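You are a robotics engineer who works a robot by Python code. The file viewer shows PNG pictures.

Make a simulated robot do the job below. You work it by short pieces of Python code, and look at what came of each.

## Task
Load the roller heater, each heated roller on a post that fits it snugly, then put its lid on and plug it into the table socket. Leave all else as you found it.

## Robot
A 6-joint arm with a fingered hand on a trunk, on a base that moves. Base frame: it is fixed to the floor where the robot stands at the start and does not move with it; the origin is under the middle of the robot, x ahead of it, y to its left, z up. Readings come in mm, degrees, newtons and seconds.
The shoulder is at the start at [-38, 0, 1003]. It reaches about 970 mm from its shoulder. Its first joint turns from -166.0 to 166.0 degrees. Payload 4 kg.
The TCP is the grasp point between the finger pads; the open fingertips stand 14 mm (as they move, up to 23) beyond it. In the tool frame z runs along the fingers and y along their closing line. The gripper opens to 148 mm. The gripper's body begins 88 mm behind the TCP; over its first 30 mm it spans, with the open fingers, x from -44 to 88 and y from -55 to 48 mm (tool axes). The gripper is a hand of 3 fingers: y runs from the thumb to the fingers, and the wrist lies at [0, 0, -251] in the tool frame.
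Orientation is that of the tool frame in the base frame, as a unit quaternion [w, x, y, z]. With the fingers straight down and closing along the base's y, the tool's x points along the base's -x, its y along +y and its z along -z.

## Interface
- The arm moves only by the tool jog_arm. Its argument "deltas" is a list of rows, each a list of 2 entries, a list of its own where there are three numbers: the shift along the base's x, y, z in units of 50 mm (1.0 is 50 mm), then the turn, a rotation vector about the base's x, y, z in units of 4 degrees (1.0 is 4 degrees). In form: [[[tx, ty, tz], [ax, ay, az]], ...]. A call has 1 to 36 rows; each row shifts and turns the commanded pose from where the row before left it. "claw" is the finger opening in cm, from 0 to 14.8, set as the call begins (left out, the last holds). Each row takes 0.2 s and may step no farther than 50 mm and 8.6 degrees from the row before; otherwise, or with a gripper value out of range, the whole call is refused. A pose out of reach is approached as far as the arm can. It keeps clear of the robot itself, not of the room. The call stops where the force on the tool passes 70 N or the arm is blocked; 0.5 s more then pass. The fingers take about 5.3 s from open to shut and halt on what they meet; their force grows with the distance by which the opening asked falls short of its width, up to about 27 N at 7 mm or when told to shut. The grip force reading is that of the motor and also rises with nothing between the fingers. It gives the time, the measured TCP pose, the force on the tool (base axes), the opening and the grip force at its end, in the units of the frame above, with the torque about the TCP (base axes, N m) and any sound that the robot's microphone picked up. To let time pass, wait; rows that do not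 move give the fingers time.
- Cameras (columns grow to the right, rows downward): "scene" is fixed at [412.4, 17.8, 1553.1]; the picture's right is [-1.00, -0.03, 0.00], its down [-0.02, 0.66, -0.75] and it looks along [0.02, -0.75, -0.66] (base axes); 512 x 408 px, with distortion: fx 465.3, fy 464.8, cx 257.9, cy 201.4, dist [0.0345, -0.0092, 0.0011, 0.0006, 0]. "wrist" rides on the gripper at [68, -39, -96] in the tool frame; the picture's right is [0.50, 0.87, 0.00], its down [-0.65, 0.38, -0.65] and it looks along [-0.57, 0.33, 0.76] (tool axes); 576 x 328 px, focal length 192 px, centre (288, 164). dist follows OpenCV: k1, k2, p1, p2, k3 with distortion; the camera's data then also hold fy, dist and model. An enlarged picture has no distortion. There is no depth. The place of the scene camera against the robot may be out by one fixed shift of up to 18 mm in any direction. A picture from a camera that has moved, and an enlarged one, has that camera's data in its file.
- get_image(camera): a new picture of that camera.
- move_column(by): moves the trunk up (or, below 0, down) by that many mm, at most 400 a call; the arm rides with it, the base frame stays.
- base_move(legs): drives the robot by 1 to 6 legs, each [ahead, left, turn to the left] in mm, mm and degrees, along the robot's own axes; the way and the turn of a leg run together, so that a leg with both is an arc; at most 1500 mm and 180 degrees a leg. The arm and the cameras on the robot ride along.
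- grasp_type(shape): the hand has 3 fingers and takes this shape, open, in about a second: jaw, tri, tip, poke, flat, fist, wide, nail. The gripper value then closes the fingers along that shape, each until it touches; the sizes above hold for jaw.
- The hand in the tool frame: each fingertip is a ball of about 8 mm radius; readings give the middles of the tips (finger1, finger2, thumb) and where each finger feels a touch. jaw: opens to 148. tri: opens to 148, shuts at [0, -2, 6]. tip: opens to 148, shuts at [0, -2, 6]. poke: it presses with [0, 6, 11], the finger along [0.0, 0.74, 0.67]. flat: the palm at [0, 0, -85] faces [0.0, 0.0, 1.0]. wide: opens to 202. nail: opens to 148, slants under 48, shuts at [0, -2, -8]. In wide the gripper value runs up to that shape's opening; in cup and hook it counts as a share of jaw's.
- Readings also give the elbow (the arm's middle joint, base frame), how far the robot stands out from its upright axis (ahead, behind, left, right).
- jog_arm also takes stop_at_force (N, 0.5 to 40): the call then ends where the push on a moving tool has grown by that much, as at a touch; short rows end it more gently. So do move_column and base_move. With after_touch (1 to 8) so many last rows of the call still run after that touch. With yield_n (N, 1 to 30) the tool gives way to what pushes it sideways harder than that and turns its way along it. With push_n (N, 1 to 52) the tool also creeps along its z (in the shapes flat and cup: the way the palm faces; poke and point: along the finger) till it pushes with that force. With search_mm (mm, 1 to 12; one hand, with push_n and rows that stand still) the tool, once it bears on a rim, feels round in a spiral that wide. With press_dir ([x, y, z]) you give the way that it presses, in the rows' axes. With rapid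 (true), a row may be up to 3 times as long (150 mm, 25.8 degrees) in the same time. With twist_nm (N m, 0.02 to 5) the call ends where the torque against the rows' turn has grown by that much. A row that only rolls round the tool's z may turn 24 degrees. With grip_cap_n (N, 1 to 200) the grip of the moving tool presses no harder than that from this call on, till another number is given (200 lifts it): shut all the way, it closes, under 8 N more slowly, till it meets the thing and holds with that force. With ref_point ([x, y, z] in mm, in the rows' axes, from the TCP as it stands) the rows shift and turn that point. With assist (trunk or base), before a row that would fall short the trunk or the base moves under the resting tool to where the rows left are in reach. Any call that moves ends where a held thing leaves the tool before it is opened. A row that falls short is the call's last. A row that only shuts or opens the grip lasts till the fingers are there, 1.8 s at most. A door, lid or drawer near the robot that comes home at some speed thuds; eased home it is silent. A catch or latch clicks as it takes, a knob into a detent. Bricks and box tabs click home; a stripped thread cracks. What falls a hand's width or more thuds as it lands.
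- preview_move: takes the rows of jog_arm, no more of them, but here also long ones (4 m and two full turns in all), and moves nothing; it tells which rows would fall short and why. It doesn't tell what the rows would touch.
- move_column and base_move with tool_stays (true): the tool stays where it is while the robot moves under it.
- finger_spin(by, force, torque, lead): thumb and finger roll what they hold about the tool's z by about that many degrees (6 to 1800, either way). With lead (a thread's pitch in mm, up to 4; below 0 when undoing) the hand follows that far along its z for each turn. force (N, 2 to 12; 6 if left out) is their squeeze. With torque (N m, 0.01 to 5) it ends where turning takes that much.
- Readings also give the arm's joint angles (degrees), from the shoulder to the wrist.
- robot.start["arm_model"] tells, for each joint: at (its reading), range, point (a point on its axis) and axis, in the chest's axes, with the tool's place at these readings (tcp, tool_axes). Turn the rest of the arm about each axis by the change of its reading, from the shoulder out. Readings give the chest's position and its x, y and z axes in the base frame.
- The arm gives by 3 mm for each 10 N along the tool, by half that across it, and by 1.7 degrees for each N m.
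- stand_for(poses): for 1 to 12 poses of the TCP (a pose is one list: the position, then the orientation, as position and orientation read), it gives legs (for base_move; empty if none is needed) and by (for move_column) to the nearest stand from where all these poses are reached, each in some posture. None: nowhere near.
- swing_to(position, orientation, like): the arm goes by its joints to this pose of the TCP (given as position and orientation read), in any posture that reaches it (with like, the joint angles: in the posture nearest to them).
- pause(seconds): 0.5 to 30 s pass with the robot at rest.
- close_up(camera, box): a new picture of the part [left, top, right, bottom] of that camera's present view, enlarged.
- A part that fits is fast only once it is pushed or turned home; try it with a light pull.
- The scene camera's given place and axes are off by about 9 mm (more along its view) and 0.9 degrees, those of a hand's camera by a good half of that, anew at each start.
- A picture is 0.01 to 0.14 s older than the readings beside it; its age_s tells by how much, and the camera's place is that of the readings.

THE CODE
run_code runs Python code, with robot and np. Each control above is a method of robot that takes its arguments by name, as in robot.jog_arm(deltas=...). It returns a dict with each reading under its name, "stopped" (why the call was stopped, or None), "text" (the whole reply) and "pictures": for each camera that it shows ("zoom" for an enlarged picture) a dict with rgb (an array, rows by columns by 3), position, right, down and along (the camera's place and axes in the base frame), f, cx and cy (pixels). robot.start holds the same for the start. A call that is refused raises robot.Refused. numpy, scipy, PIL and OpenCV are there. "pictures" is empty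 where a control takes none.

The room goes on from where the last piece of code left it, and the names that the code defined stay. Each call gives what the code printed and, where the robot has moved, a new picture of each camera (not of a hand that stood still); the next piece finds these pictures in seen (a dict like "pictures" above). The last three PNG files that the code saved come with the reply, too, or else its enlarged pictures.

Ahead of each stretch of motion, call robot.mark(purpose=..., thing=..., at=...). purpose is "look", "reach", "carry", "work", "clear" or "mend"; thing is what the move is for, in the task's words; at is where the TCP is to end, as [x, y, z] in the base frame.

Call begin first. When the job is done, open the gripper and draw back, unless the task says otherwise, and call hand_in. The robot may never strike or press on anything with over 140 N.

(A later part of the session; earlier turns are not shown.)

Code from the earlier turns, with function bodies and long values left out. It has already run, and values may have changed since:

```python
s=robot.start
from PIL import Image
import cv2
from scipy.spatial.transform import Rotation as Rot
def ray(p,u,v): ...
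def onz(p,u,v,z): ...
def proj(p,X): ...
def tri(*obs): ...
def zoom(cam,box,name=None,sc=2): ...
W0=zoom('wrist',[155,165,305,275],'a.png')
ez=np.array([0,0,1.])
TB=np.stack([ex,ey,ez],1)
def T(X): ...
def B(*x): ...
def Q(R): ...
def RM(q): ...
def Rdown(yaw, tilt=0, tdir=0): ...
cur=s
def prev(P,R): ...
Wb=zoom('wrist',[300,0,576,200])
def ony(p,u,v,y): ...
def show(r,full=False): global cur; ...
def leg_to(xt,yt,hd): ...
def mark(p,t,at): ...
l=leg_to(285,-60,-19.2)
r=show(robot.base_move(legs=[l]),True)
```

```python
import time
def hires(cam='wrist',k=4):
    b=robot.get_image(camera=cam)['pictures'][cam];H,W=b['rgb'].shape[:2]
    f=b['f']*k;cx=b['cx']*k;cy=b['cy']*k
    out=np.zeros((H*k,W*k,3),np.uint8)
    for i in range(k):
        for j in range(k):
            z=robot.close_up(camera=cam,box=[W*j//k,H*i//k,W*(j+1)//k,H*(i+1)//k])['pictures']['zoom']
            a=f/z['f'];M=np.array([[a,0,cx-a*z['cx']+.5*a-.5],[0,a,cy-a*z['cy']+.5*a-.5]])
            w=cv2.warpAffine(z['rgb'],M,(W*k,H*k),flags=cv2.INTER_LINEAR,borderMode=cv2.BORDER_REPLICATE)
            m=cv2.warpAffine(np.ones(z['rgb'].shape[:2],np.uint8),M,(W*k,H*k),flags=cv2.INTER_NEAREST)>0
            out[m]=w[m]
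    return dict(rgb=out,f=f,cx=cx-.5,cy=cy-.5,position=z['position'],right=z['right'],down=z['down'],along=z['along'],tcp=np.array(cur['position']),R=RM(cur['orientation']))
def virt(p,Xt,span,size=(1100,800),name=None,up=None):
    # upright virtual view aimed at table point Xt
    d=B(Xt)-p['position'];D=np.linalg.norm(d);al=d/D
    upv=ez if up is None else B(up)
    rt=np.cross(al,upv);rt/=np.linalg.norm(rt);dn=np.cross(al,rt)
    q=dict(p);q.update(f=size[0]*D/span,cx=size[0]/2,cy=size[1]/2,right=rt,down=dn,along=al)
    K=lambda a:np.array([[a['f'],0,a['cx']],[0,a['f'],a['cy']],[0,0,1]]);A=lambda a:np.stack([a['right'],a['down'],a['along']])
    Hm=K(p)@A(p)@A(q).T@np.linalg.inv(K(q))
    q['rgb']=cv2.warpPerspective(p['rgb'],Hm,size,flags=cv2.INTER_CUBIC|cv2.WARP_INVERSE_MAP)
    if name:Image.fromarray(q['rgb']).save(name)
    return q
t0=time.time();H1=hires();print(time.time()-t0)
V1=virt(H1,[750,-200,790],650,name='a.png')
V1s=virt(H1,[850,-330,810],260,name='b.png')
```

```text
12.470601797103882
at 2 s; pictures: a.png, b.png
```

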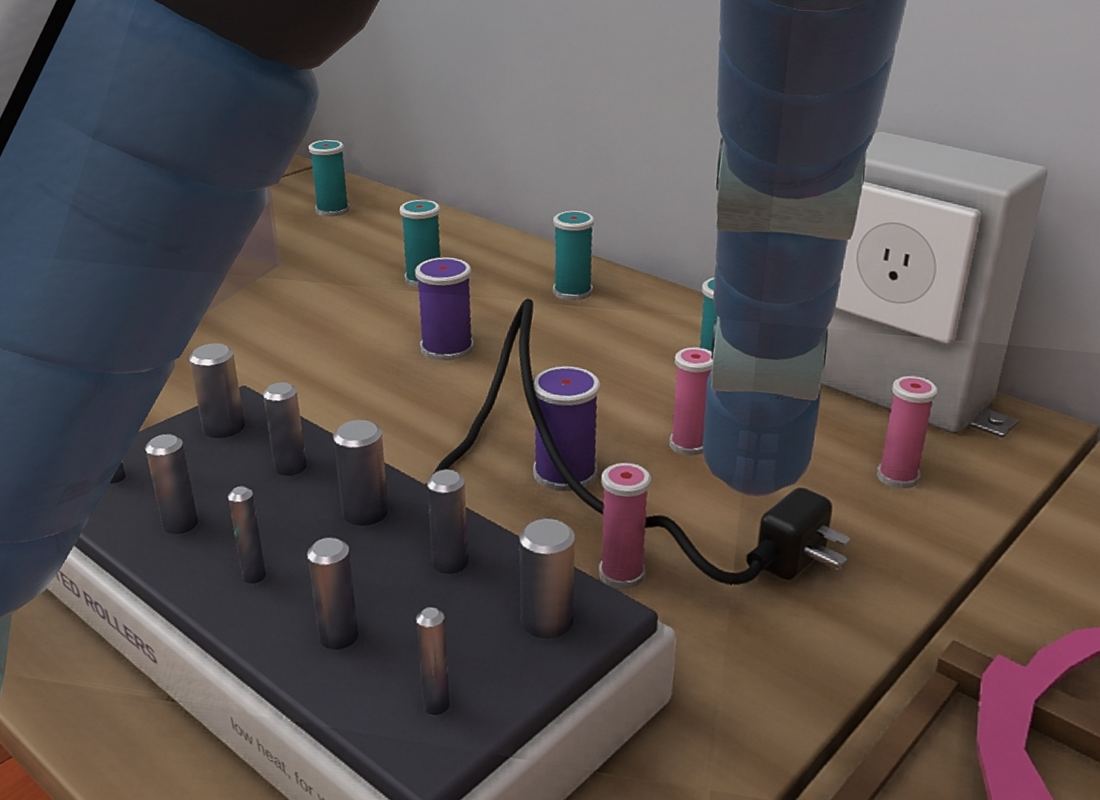

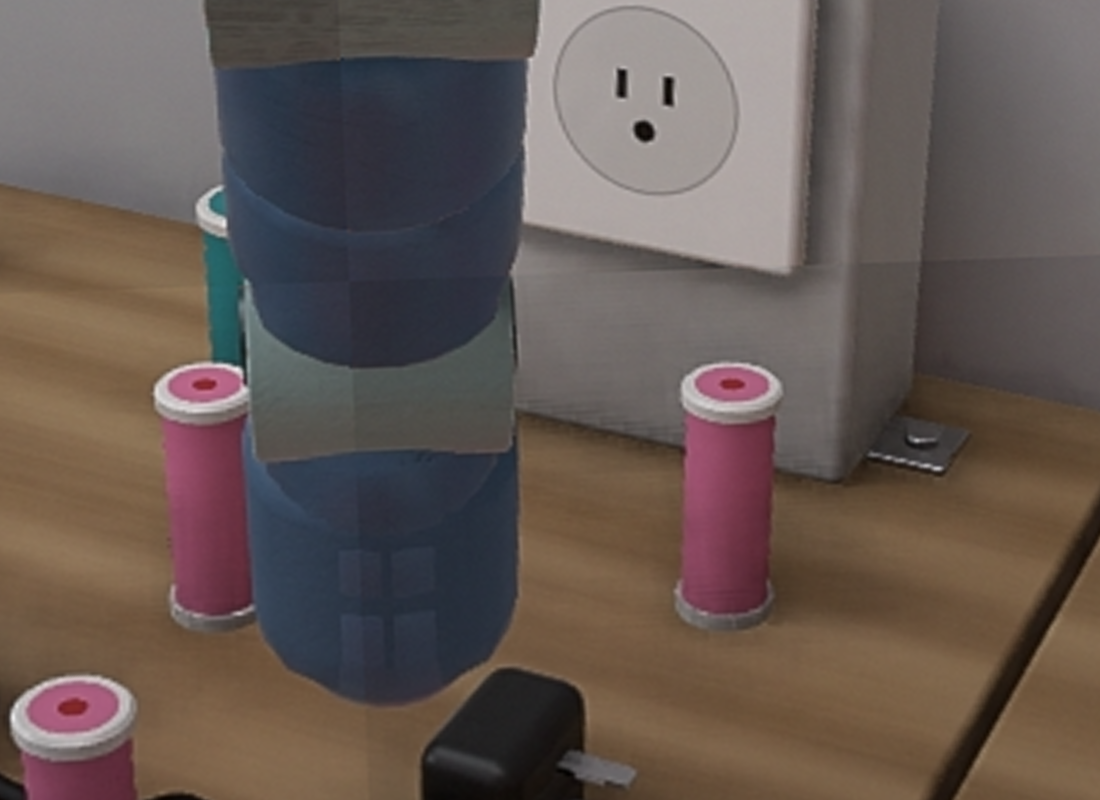

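```python
from scipy.spatial.transform import Slerp
def mkrows(wps,step=40,astep=7.5,rad=30,ease=True,start=None):
    # wps: list of (table point, R or None); rounded corners, eased ends
    p0,R0=(np.array(cur['position'],float),RM(cur['orientation'])) if start is None else start
    P=[p0];Rs=[R0]
    for w,R in wps:
        P.append(B(w));Rs.append(Rs[-1] if R is None else R)
    P=np.array(P);RR=Rot.from_matrix(np.array(Rs))
    L=np.array([max(np.linalg.norm(P[i+1]-P[i]),np.degrees((RR[i+1]*RR[i].inv()).magnitude())*step/astep,1e-3) for i in range(len(P)-1)])
    S=np.r_[0,np.cumsum(L)];sl=Slerp(S,RR)
    lin=lambda u:np.array([np.interp(u,S,P[:,k]) for k in range(3)])
    def pos(u):
        for i in range(1,len(P)-1):
            r_=min(rad,L[i-1]/2,L[i]/2)
            if abs(u-S[i])<r_:
                t=(u-S[i]+r_)/(2*r_);return (1-t)**2*lin(S[i]-r_)+2*t*(1-t)*P[i]+t*t*lin(S[i]+r_)
        return lin(u)
    n=1
    while True:
        w=np.ones(n)
        if ease and n>=3:w[0]=w[-1]=.5
        if ease and n>=6:w[0]=.4;w[-1]=.3;w[1]=.8;w[-2]=.7
        if S[-1]/w.sum()<=step:break
        n+=1
    us=np.minimum(np.cumsum(w)/w.sum()*S[-1],S[-1]);rows=[];pp=p0;Rp=RR[0]
    for u in us:
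        p=pos(u);R=sl(u)
        rows.append([[float(x) for x in (p-pp)/50],[float(x) for x in np.degrees((R*Rp.inv()).as_rotvec())/4]]);pp=p;Rp=R
    return rows
Z=[[0,0,0],[0,0,0]]
def go(wps,step=40,astep=7.5,rad=30,ease=True,hold=0,full=False,check=True,**kw):
    rows=mkrows(wps,step,astep,rad,ease)
    if check:
        t=robot.preview_move(deltas=rows)['text']
        if not t.startswith('every row'):
            print('NOT MOVED',t);raise RuntimeError('reach')
    return show(robot.jog_arm(deltas=rows+[Z]*hold,**kw),full)
mark('reach','large purple heated roller',[804,-53,803])
go([([570,-330,960],Rdown(45))],claw=6.6)
H2=hires()
V2=virt(H2,[550,-225,830],420,name='a.png',up=[1,0,0])
V2b=virt(H2,[790,-130,790],700,name='b.png')
```

```text
t 4.5 stop None T [ 568.6 -330.7  957.9] yaw 44.8 z [-0.002 -0.002 -1.   ] F [1.5 0.4 0.2] M [-0.    0.01  0.02] gap 63.1 gf 0.0
   tips [[34.1, 19.9, 6.9], [-34.9, 19.7, 6.2], [0.1, -40.6, 6.9]] J [45.0, 3.2, 0.0, 111.0, 9.0, 58.2, -93.7] {"joints allow a turn about the tool's z of": [260.0, -70.0]}
at 4 s; pictures: scene, wrist, a.png, b.png
```

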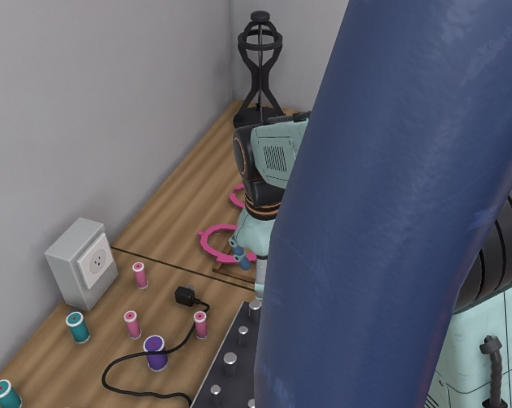

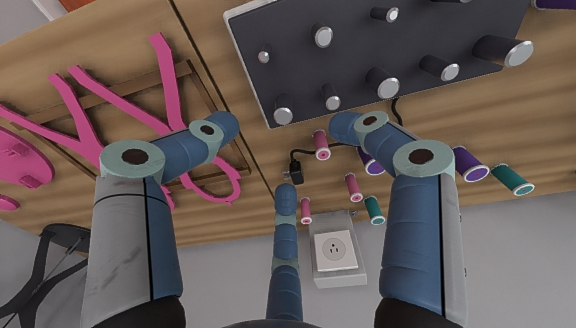

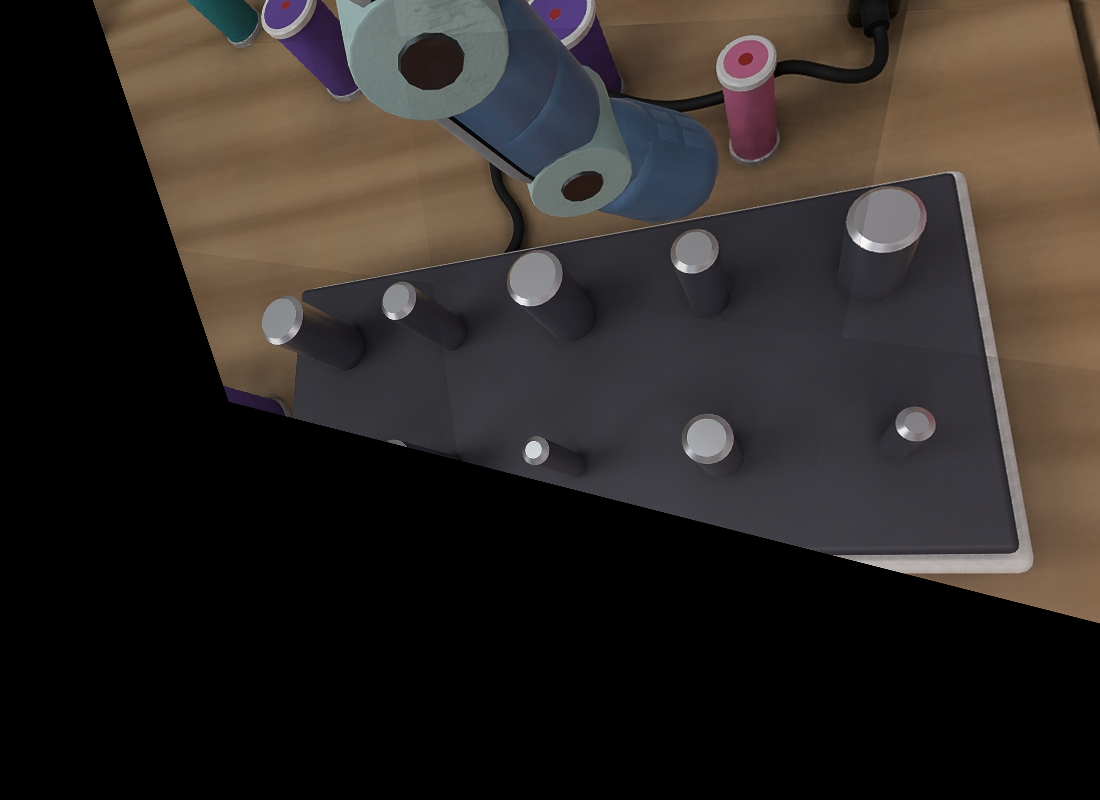

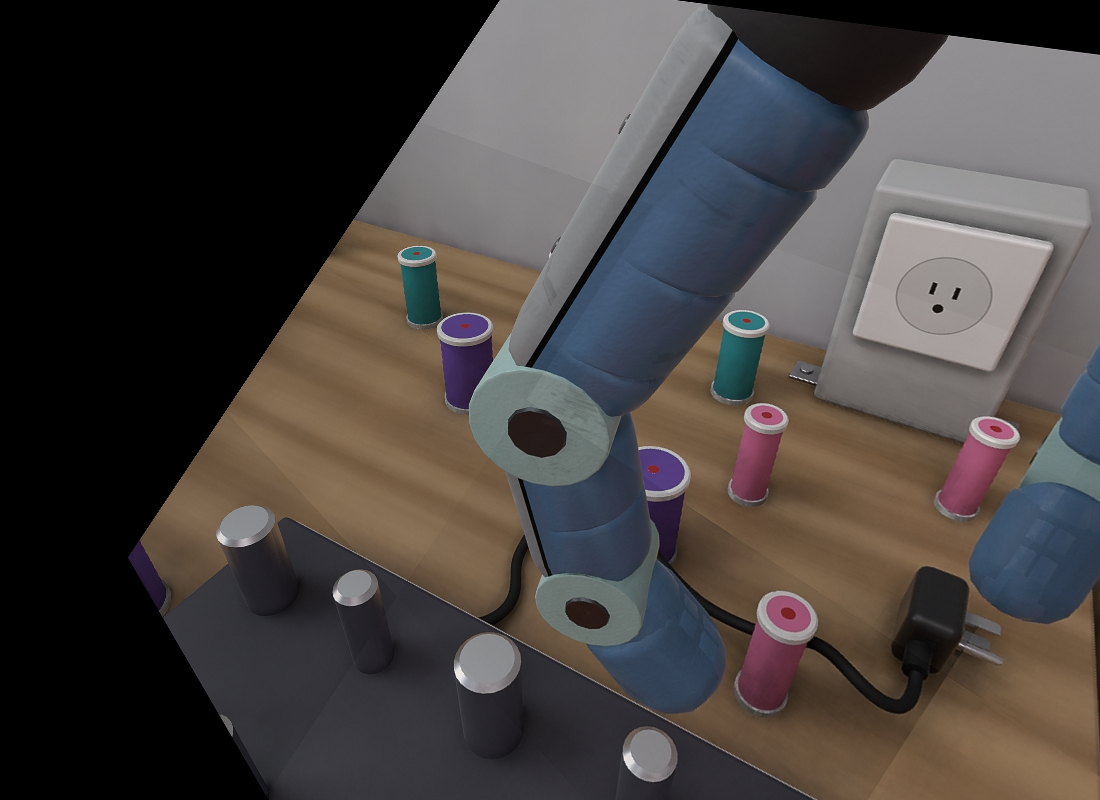

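```python
go([([804,-53,910],Rdown(0)),([804,-53,865],None)],rad=40)
H3=hires()
V3=virt(H3,[760,-200,790],560,name='a.png')
Image.fromarray(H3['rgb']).resize((1152,656)).save('b.png')
```

```text
t 7.6 stop None T [807.4 -53.7 866.9] yaw 0.1 z [ 0.002 -0.001 -1.   ] F [-0.3 -0.2  0.4] M [-0.02 -0.02 -0.03] gap 63.9 gf 0.0
   tips [[34.6, 20.4, 6.0], [-34.9, 19.7, 6.2], [0.1, -40.6, 6.9]] J [0.0, 25.3, 0.0, 87.8, -0.1, 55.6, 0.2] {"joints allow a turn about the tool's z of": [170.0, -170.0]}
at 8 s; pictures: scene, wrist, a.png, b.png
```

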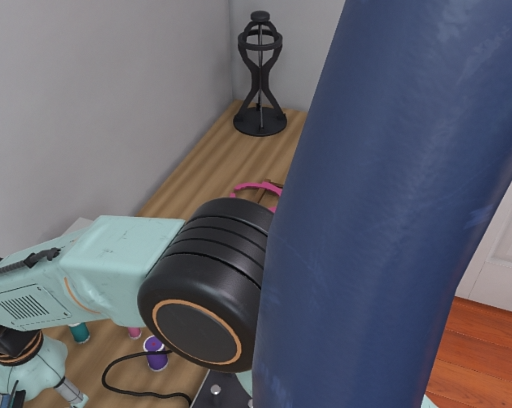

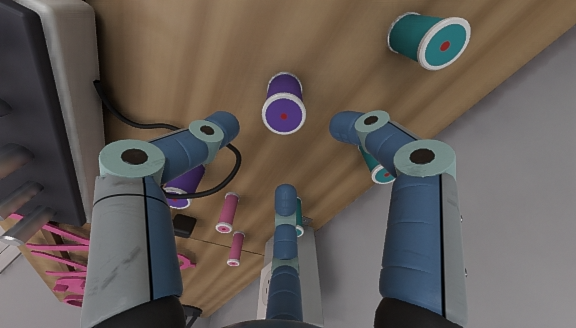

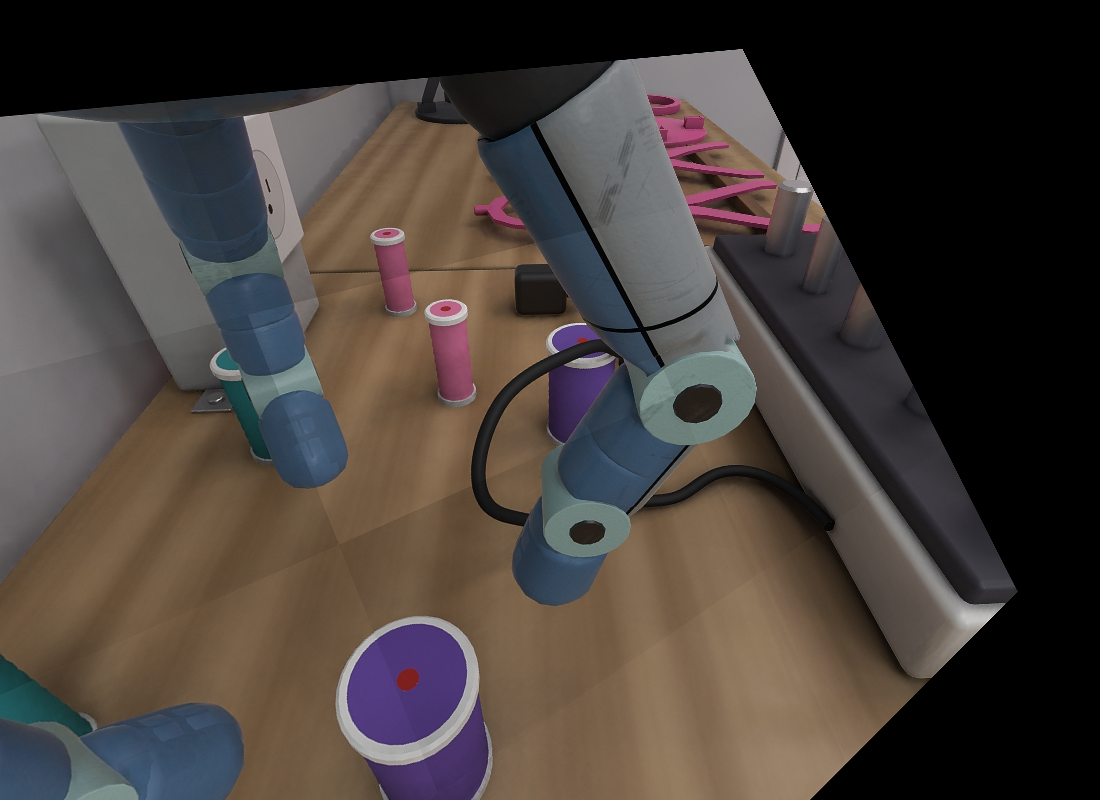

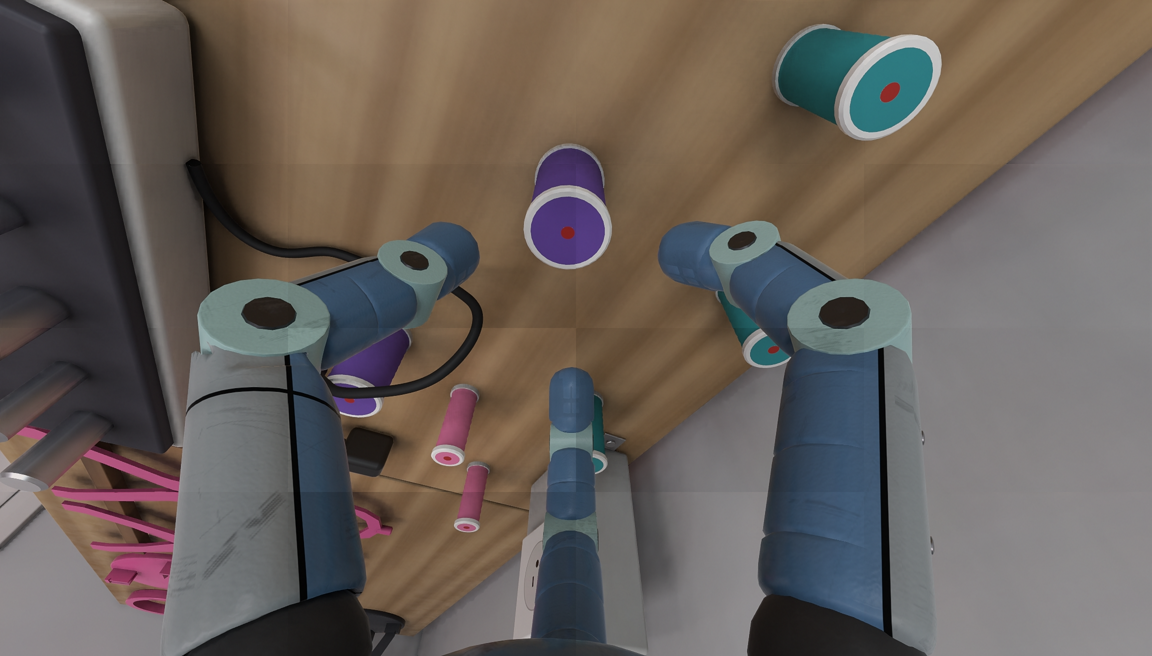

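```python
from scipy.optimize import least_squares
from scipy import ndimage as ni
def Tf(X):return TB.T@np.array(X,float)
def ortho(p,c,half,res=0.1,ax=None):
    # plane through table point c; picture up = x', right = -y'
    n=int(2*half/res);g=(np.arange(n)-(n-1)/2)*res
    a1,a2=(np.array([0,-1.,0]),np.array([-1.,0,0])) if ax is None else map(np.array,ax)
    X=np.array(c,float)+g[None,:,None]*a1+g[:,None,None]*a2
    uv=proj(p,X@TB.T).astype(np.float32)
    return cv2.remap(p['rgb'],uv[...,0],uv[...,1],cv2.INTER_CUBIC),X
def reddot(p,c,half=16):
    im,X=ortho(p,c,half,0.2);im=im.astype(float);r,g,b=im[...,0],im[...,1],im[...,2]
    m=(r>70)&(r>2.2*g)&(r>2.0*b)
    lab,n=ni.label(m)
    best=None
    for i in range(1,n+1):
        a=(lab==i).sum()*.04
        if 8<a<45 and(best is None or a>best[0]):best=(a,X[lab==i].mean(0))
    if best is None:return None
    return proj(p,B(best[1])),best[0],best[1]
def disc(p,c,r0,half=9):
    # outer rim of a post's top: bright inside, darker outside
    im,X=ortho(p,c,half+r0+2,0.2);g=ni.gaussian_filter(im.astype(float).mean(2),1);n=g.shape[0]
    yy,xx=np.mgrid[:int(2*(r0+1.5)/.2)|1,:int(2*(r0+1.5)/.2)|1];rr=np.hypot(yy-yy.mean(),xx-xx.mean())*.2
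    k=(rr<r0)/(rr<r0).sum()-((rr>=r0)&(rr<r0+1.5))/((rr>=r0)&(rr<r0+1.5)).sum()
    sc=cv2.filter2D(g,-1,k);i,j=np.unravel_index(sc.argmax(),sc.shape);return X[i,j]
ROL={'pinkA':[680,-303,811],'pinkB':[803,-257,811],'pinkC':[850,-362,811],'tealA':[897,-214,811],'tealB':[924,-59,811],'tealC':[871,45,811],'tealD':[918,219,811],'purA':[731,-220,811],'purB':[804,-53,811],'purC':[566,-10,811]}
W0['tcp']=np.array(s['position']);W0['R']=RM(s['orientation'])
for k,c in ROL.items():
    for nm,p in (('W0',W0),('H1',H1),('H2',H2),('H3',H3)):
        d=reddot(p,c,30)
        if d:print(k,nm,round(d[1],1),d[2].round(1))
POST={'big1':[582,-339.5],'med1':[582,-282],'big2':[582,-224],'med3':[582,-166],'big3':[582,-108],'sm1':[519,-339.5],'med2':[519,-282],'sm2':[519,-224],'med4':[519,-166],'sm3':[519,-108]}
def sheet(ps,cs,half,name,res=0.2):
    rows=[]
    for p in ps:
        row=[]
        for c in cs:
            im,_=ortho(p,c,half,res);im=im.copy();n=im.shape[0];im[n//2,n//2-4:n//2+5]=[0,255,0];im[n//2-4:n//2+5,n//2]=[0,255,0];im[0]=0;im[:,0]=0;row.append(im)
        rows.append(np.hstack(row))
    Image.fromarray(np.vstack(rows)).save(name)
sheet([W0,H1,H2],[POST[k]+[848] for k in list(POST)[:5]],25,'a.png')
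sheet([W0,H1,H2],[POST[k]+[848] for k in list(POST)[5:]],25,'b.png')
```

```text
pinkA W0 15.6 [ 692.2 -304.7  811. ]
pinkA H1 20.8 [ 694.3 -301.1  811. ]
pinkA H2 25.1 [ 693.4 -304.6  811. ]
pinkB W0 11.6 [ 816.2 -257.5  811. ]
pinkB H1 17.4 [ 819.7 -253.3  811. ]
pinkB H2 23.5 [ 818.9 -256.8  811. ]
pinkB H3 24.2 [ 817. -259.  811.]
pinkC H1 17.4 [ 874.4 -366.3  811. ]
pinkC H2 22.7 [ 872.9 -369.3  811. ]
pinkC H3 21.3 [ 871.7 -371.   811. ]
tealA H2 14.1 [ 914.5 -213.1  811. ]
tealB H3 23.2 [937.9 -58.7 811. ]
tealC H2 16.0 [878.2  50.9 811. ]
tealC H3 26.0 [874.7  46.9 811. ]
purA H1 8.2 [ 745.  -216.5  811. ]
purA H2 19.8 [ 744.3 -220.2  811. ]
purA H3 18.3 [ 742.5 -222.8  811. ]
purB H2 18.7 [807.7 -50.9 811. ]
purB H3 25.1 [804.7 -54.4 811. ]
at 8 s; pictures: a.png, b.png
```

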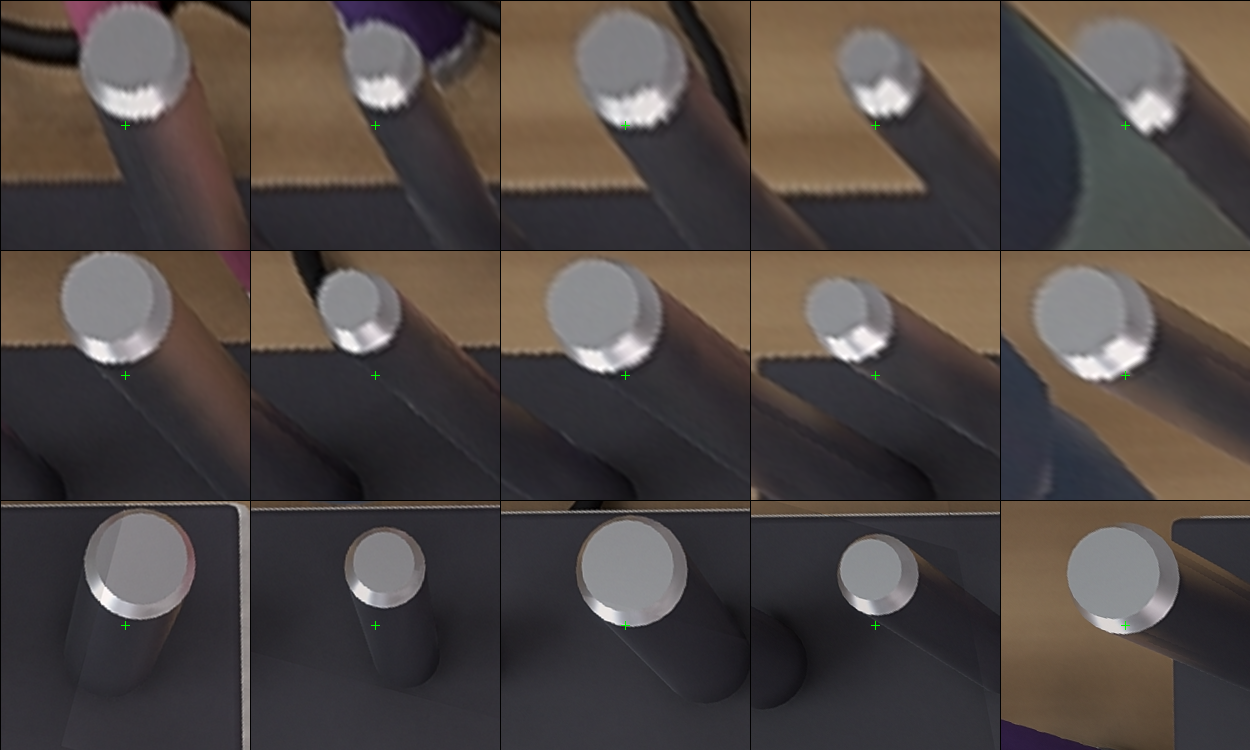

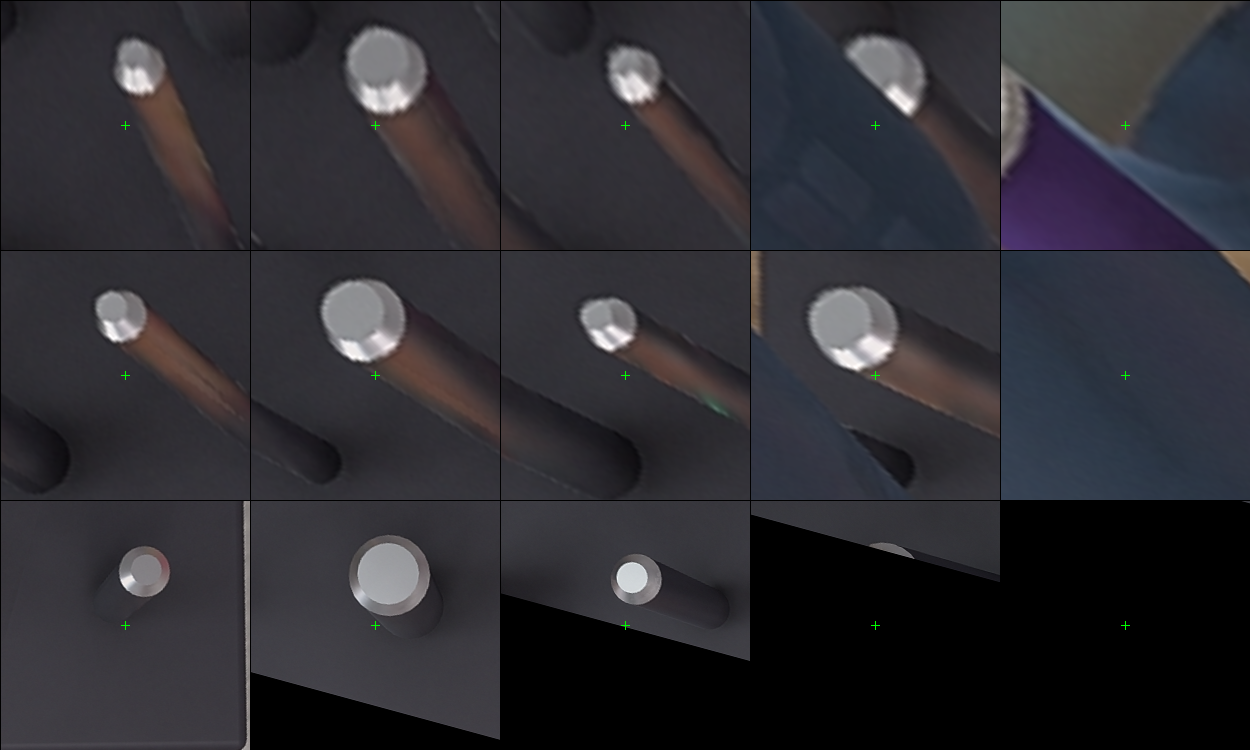

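```python
VIEWS={'W0':W0,'H1':H1,'H2':H2,'H3':H3}
for p in VIEWS.values():p['raw']={k:np.array(p[k],float) for k in('position','right','down','along')}
OBS=[] # (view, name, u,v, sigma in rad)
for k,c in ROL.items():
    for nm,p in VIEWS.items():
        d=reddot(p,c,30)
        if d and not(k=='purA' and nm=='H3'):OBS.append((nm,k,*d[0],0.0008))
def addsheet(nm,names,pts,z=848,res=.2,n=250):
    for k,(u,v) in zip(names,pts):
        c=POST[k];X=[c[0]-(v%n-(n-1)/2)*res,c[1]-(u%n-(n-1)/2)*res,z];OBS.append((nm,k,*proj(VIEWS[nm],B(X)),0.0008))
bk=list(POST)[:5];fr=list(POST)[5:]
addsheet('W0',bk,[(131,49),(378,54),(626,54),(871,59)])
addsheet('H1',bk,[(108,297),(349,300),(594,304),(838,309),(1080,312)])
addsheet('H2',bk,[(143,559),(384,563),(627,566),(871,569),(1113,573)])
addsheet('W0',fr,[(133,54),(379,57),(625,61)])
addsheet('H1',fr,[(112,306),(353,311),(597,315),(840,319)])
addsheet('H2',fr,[(146,569),(388,573),(631,577)])
PT={k:np.array(v,float) for k,v in ROL.items()};PT.update({k:np.array(v+[848.]) for k,v in POST.items()})
MOUNT=np.zeros(6)
def corr(p,m,e=np.zeros(6)):
    w=p['raw'];A=np.stack([w['right'],w['down'],w['along']],1)
    A2=Rot.from_rotvec(np.radians(e[3:])).as_matrix()@A@Rot.from_rotvec(np.radians(m[3:])).as_matrix()
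    return dict(position=w['position']+A@m[:3]+e[:3],right=A2[:,0],down=A2[:,1],along=A2[:,2])
def BA(verbose=True):
    global MOUNT
    vs=sorted({o[0] for o in OBS});ks=sorted({o[1] for o in OBS})
    isr=[k in ROL for k in ks];isp=[k in POST for k in ks]
    x0=np.r_[MOUNT,np.zeros(6*len(vs)),np.concatenate([PT[k] for k in ks]),811,848]
    byv={v:[o for o in OBS if o[0]==v] for v in vs}
    idx={v:[ks.index(o[1]) for o in byv[v]] for v in vs};uv={v:np.array([o[2:5] for o in byv[v]]) for v in vs}
    def f(x):
        m=x[:6];E=x[6:6+6*len(vs)].reshape(-1,6);P=x[6+6*len(vs):-2].reshape(-1,3);r=[]
        for v,e in zip(vs,E):
            p={k:VIEWS[v][k] for k in('f','cx','cy')};p.update(corr(VIEWS[v],m,e))
            r.append(((proj(p,P[idx[v]]@TB.T)-uv[v][:,:2])/p['f']/uv[v][:,2:3]).ravel())
        for v,e in zip(vs,E):r.append(e/(np.array([.4,.4,.4,.06,.06,.06])*(4 if v=='W0' else 1)))
        r.append(m/[3,3,4,.5,.5,.5]);r.append((P[isr,2]-x[-2])/.15);r.append((P[isp,2]-x[-1])/.15)
        r.append((P-np.array([PT[k] for k in ks])).ravel()/100)
        return np.concatenate(r)
    so=least_squares(f,x0,loss='soft_l1',f_scale=2);x=so.x;MOUNT=x[:6]
    sd=np.sqrt(np.diag(np.linalg.inv(so.jac.T@so.jac)))
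    E=x[6:6+6*len(vs)].reshape(-1,6);P=x[6+6*len(vs):-2].reshape(-1,3)
    for v,e in zip(vs,E):VIEWS[v].update(corr(VIEWS[v],MOUNT,e))
    for k,p in zip(ks,P):PT[k]=p
    print('mount',MOUNT.round(2),'sd',sd[:6].round(2),'rms',np.sqrt((so.fun[:2*len(OBS)]**2).mean()).round(2),'z',x[-2:].round(1))
    if verbose:
        print({v:e.round(2).tolist() for v,e in zip(vs,E)})
        for k,p,d in zip(ks,P,sd[6+6*len(vs):-2].reshape(-1,3)):print(k,p.round(1),d.round(1))
BA()
for nm in VIEWS:
    p=VIEWS[nm];print(nm,(p['R'].T@(p['raw']['position']-p['tcp'])).round(2),(p['R'].T@p['raw']['along']).round(4),(p['R'].T@(p['position']-p['tcp'])).round(2))
# knuckles and tips in tool frame
def toolray(p,u,v):
    o,d=ray(p,u,v);return p['R'].T@(o-p['tcp']),p['R'].T@d
for nm,uvs,n in(('thumb',[(268,313),(414,260)],np.array([1,0,0.])),('f1',[(844,312),(742,240)],np.array([.5,-.866,0]))):
    for (u,v),off in zip(uvs,(10,9)):
        o,d=toolray(H3,u*2+.5,v*2+.5);X=o+d*(off-o@n)/(d@n)-off*n;print(nm,X.round(1),np.hypot(*X[:2]).round(1))
im=H3['rgb'].copy()
for t in cur['fingertips']:
    X=H3['tcp']+H3['R']@t;u,v=proj(H3,X);cv2.circle(im,(int(u),int(v)),int(8*H3['f']/((X-H3['position'])@H3['along'])),(255,255,0),2)
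Image.fromarray(im[200:1000,600:1700]).save('a.png')
sheet([H3],[PT['purB'],PT['tealC'],PT['pinkB']],22,'b.png',0.1)
```

```text
mount [ 0.89 -1.07 -1.48 -0.03 -0.17 -0.06] sd [1.6  2.43 2.97 0.09 0.12 0.15] rms 0.29 z [812.5 852.5]
{'H1': [0.08, -0.12, -0.29, -0.0, 0.05, -0.02], 'H2': [-0.06, 0.09, 0.09, -0.03, -0.02, 0.03], 'H3': [0.03, -0.03, 0.11, -0.02, -0.0, -0.01], 'W0': [-0.9, 1.07, 1.27, 0.08, 0.01, 0.09]}
big1 [ 591.6 -341.9  852.6] [1.1 1.2 3.6]
big2 [ 590.2 -225.7  852.5] [1.3 1.5 3.6]
big3 [ 588.7 -109.7  852.5] [1.6 1.8 3.6]
med1 [ 590.8 -283.8  852.5] [1.2 1.3 3.6]
med2 [ 527.1 -284.5  852.6] [1.2 1.5 3.6]
med3 [ 589.5 -167.8  852.5] [1.5 1.6 3.6]
med4 [ 525.3 -168.4  852.5] [1.6 1.9 3.6]
pinkA [ 691.2 -304.2  812.5] [1.  1.  3.6]
pinkB [ 816.1 -256.6  812.5] [1.  1.  3.6]
pinkC [ 870.7 -368.9  812.4] [0.9 0.8 3.6]
purA [ 741.6 -220.2  812.5] [1.2 1.1 3.6]
purB [804.1 -52.4 812.5] [1.5 1.4 3.6]
sm1 [ 527.9 -342.4  852.6] [1.2 1.3 3.6]
sm2 [ 526.3 -226.4  852.5] [1.4 1.6 3.6]
tealA [ 910.9 -213.2  812.5] [1.4 1.1 3.6]
tealB [936.2 -56.7 812.5] [1.6 1.4 3.6]
tealC [873.5  48.1 812.5] [1.9 1.7 3.6]
W0 [ 67.   -40.21 -95.38] [-0.5666  0.3259  0.7568] [ 69.89 -39.26 -97.06]
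H1 [ 67.22 -37.72 -97.55] [-0.5654  0.3262  0.7575] [ 69.09 -37.92 -97.68]
H2 [ 67.23 -37.52 -96.65] [-0.5658  0.327   0.7569] [ 69.31 -37.65 -97.16]
H3 [ 68.05 -38.61 -96.44] [-0.5656  0.3284  0.7564] [ 70.02 -38.69 -96.98]
thumb [  0.  -63.  -47.4] 63.0
thumb [  0.  -48.4 -16.9] 48.4
f1 [ 52.4  30.3 -45.5] 60.6
f1 [ 46.6  26.9 -11.9] 53.8
at 8 s; pictures: a.png, b.png
```

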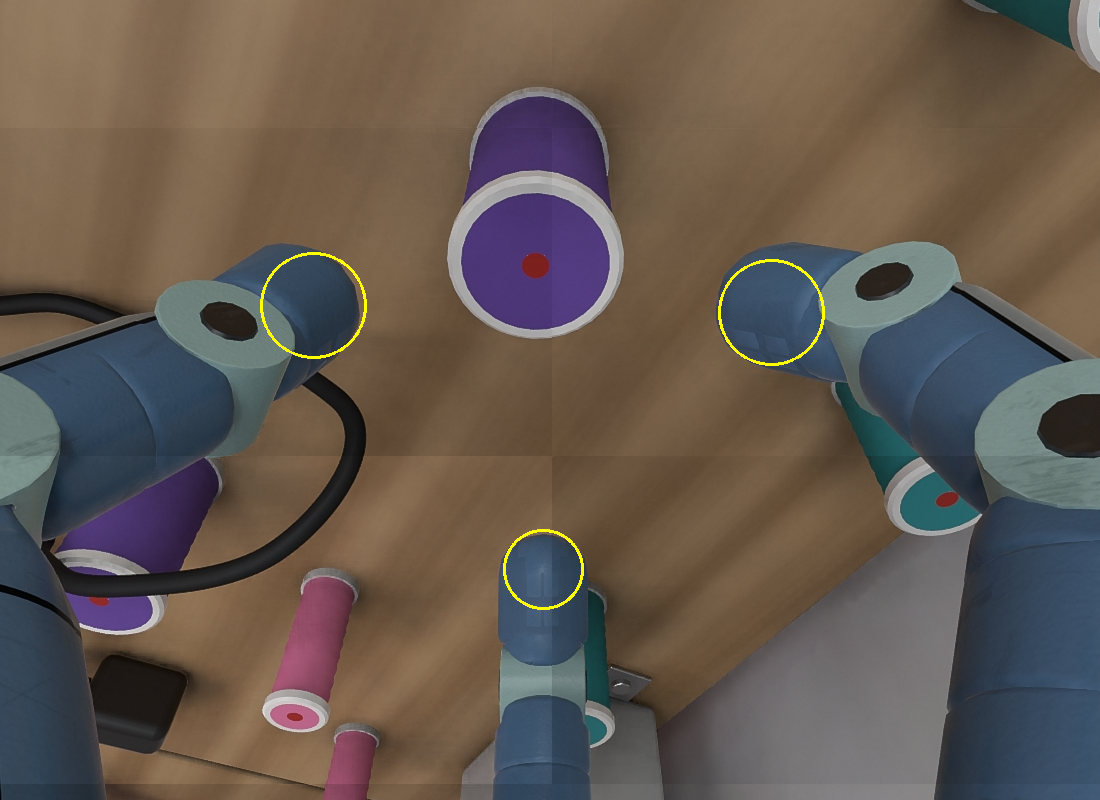

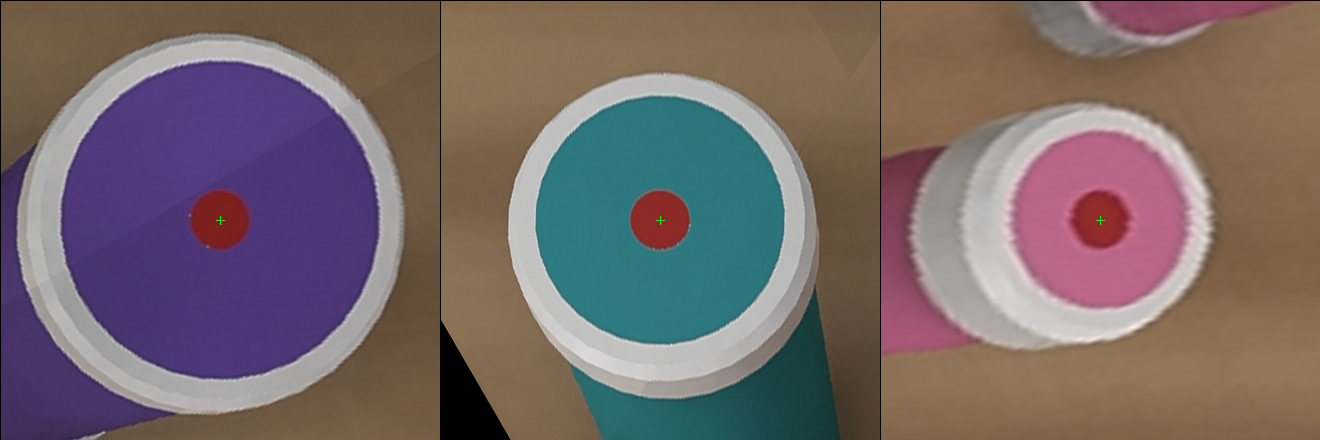

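```python
print(cur['pictures'].keys())
CAMOFF=np.array([67.7,-39.1,-96.3])
def wrist():
    p=cur['pictures'].get('wrist') or robot.get_image(camera='wrist')['pictures']['wrist']
    return p
def here():
    # TCP in table axes, from the hand camera's reported place
    return Tf(wrist()['position']-RM(cur['orientation'])@CAMOFF)
def go(wps,step=40,astep=7.5,rad=30,ease=True,hold=0,full=False,check=True,**kw):
    rows=mkrows(wps,step,astep,rad,ease,start=(B(here()),RM(cur['orientation'])))
    if check:
        t=robot.preview_move(deltas=rows)['text']
        if not t.startswith('every row'):
            print('NOT MOVED',t);raise RuntimeError('reach')
    r=show(robot.jog_arm(deltas=rows+[Z]*hold,**kw),full);print('   here',here().round(1),'err',(here()-np.array(wps[-1][0])).round(1));return r
def fixcam(p):
    p['raw']={k:np.array(p[k],float) for k in('position','right','down','along')};p.update(corr(p,MOUNT));p['tcp']=B(here());p['R']=RM(cur['orientation']);return p
def shot(box=None,k=4):
    if box is None:return fixcam(hires(k=k))
    p=dict(zoom('wrist',box,sc=1));p['cx']-=.5;p['cy']-=.5
    return fixcam(p)
c=PT['purB']
go([([c[0],c[1],850],Rdown(0)),([c[0],c[1],804],None)],step=20,claw=5.4)
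p=shot([200,60,376,220]);Image.fromarray(p['rgb']).resize((1152,656)).save('a.png')
print(reddot(p,c))
```

```text
dict_keys([])
t 9.0 stop None T [801.9 -53.5 802.9] yaw 0.1 z [ 0.002 -0.001 -1.   ] F [-0.3  0.6 -0.5] M [-0.01  0.02  0.01] gap 52.9 gf 0.1
   tips [[29.7, 18.0, 5.7], [-30.1, 17.9, 6.2], [-0.2, -35.1, 6.7]] J [-0.1, 29.9, 0.0, 91.5, -0.2, 47.2, 0.4] {"joints allow a turn about the tool's z of": [170.0, -170.0]}
   here [802.  -53.1 804. ] err [-2.1 -0.7  0. ]
(array([288.82364158, 227.41542823]), np.float64(23.44), array([804.03402668, -54.77443585, 812.48423028]))
at 9 s; pictures: scene, wrist, a.png
```

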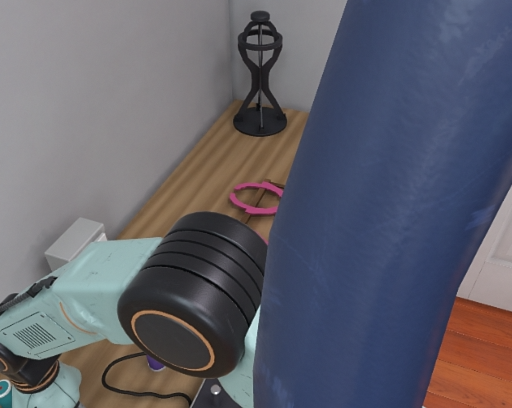

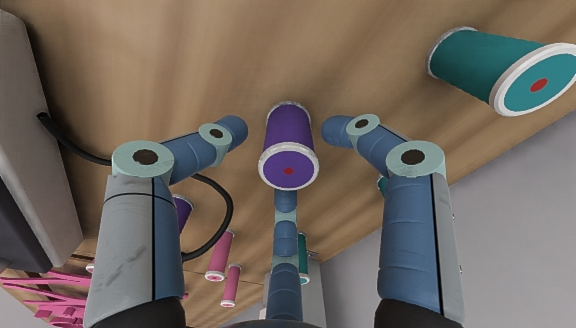

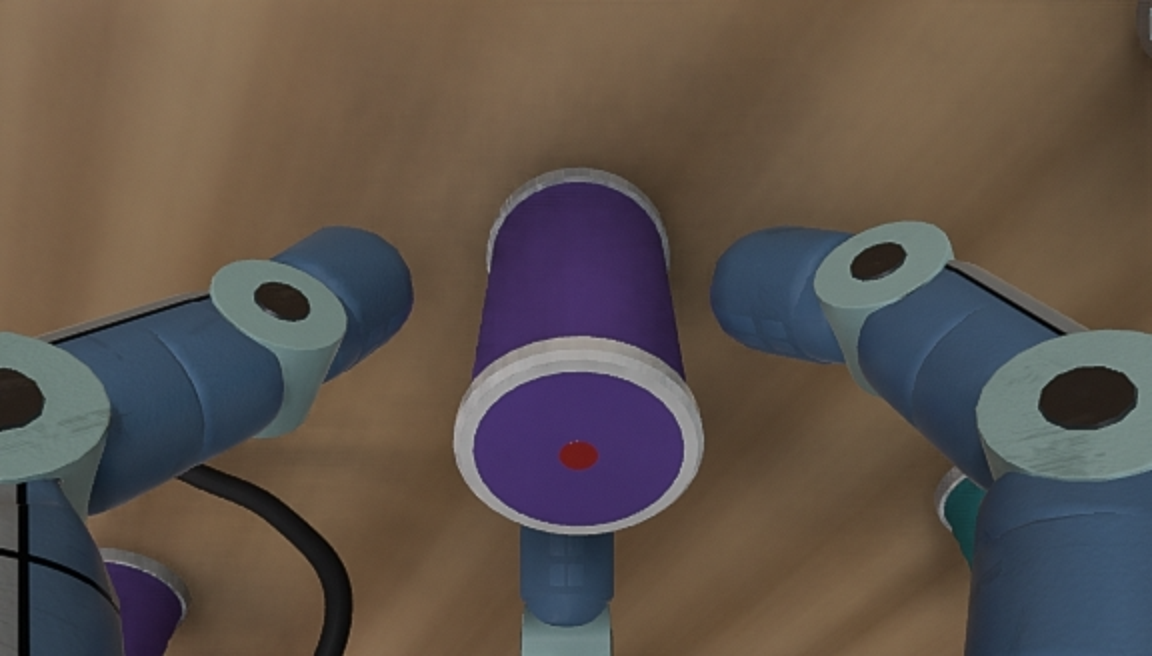

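```python
def rel(d,a=(0,0,0)):return [[float(x) for x in B(d)/50],[float(x) for x in B(a)/4]]
VIEWS['G1']=p;OBS.append(('G1','purB',*reddot(p,c)[0],0.0008))
r=show(robot.jog_arm(deltas=[rel([2,-.5,0]),Z,Z,Z,Z],claw=0,grip_cap_n=10),True)
print(here())
p=shot([200,60,376,220]);Image.fromarray(p['rgb']).resize((1152,656)).save('a.png')
print(reddot(p,c))
sheet([p],[c,[c[0],c[1],752]],25,'b.png',0.1)
```

```text
t 10.3 stop None T [803.2 -51.9 804.3] yaw 0.1 z [ 0.002 -0.001 -1.   ] F [-1.3  0.1 -0.1] M [-0.    0.03  0.02] gap 32.1 gf 10.1
   tips [[21.7, 12.0, 5.8], [-21.1, 12.6, 5.9], [-0.6, -21.9, 6.0]] J [-0.2, 30.1, 0.0, 91.1, -0.2, 47.4, 0.5] {'mean force': [0.16, 0.06, 0.28], 'touch': [[16.1, 9.5, 5.5], [-16.5, 11.6, 5.9], [-0.9, -16.7, 5.3]], "joints allow a turn about the tool's z of": [170.0, -170.0]}
t: 10.3
position: [741.2, -313.7, 804.3]
orientation: [0.001, 0.815, 0.58, 0.0]
ft_force: [-1.2, 0.5, -0.1]
mean force: [0.16, 0.06, 0.28]
ft_torque: [0.01, 0.03, 0.02]
finger_gap: 32.1
gripper_force: 10.1
shape: jaw
fingertips: [[21.7, 12.0, 5.8], [-21.1, 12.6, 5.9], [-0.6, -21.9, 6.0]]
touch: [[16.1, 9.5, 5.5], [-16.5, 11.6, 5.9], [-0.9, -16.7, 5.3]]
joint angles: [-0.2, 30.1, 0.0, 91.1, -0.2, 47.4, 0.5]
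elbow: [474.0, -222.2, 1258.4]
joints allow a turn about the tool's z of: [170.0, -170.0]
trunk travel left (down, up): [-152.0, 164.0]
robot x, y, heading: [253.2, -146.5, -19.1]
stands out: [568.0, 315.0, 361.0, 260.0]
chest position: [185.7, -125.0, 1008.9]
chest axes: [[0.9276, -0.3187, -0.1952], [0.3249, 0.9457, 0.0], [0.1846, -0.0634, 0.9808]]
[802.7020636  -50.96431125 802.84236848]
(array([285.07317713, 225.56910873]), np.float64(22.88), array([802.95767641, -51.68252554, 812.48423028]))
at 10 s; pictures: scene, wrist, a.png, b.png
```

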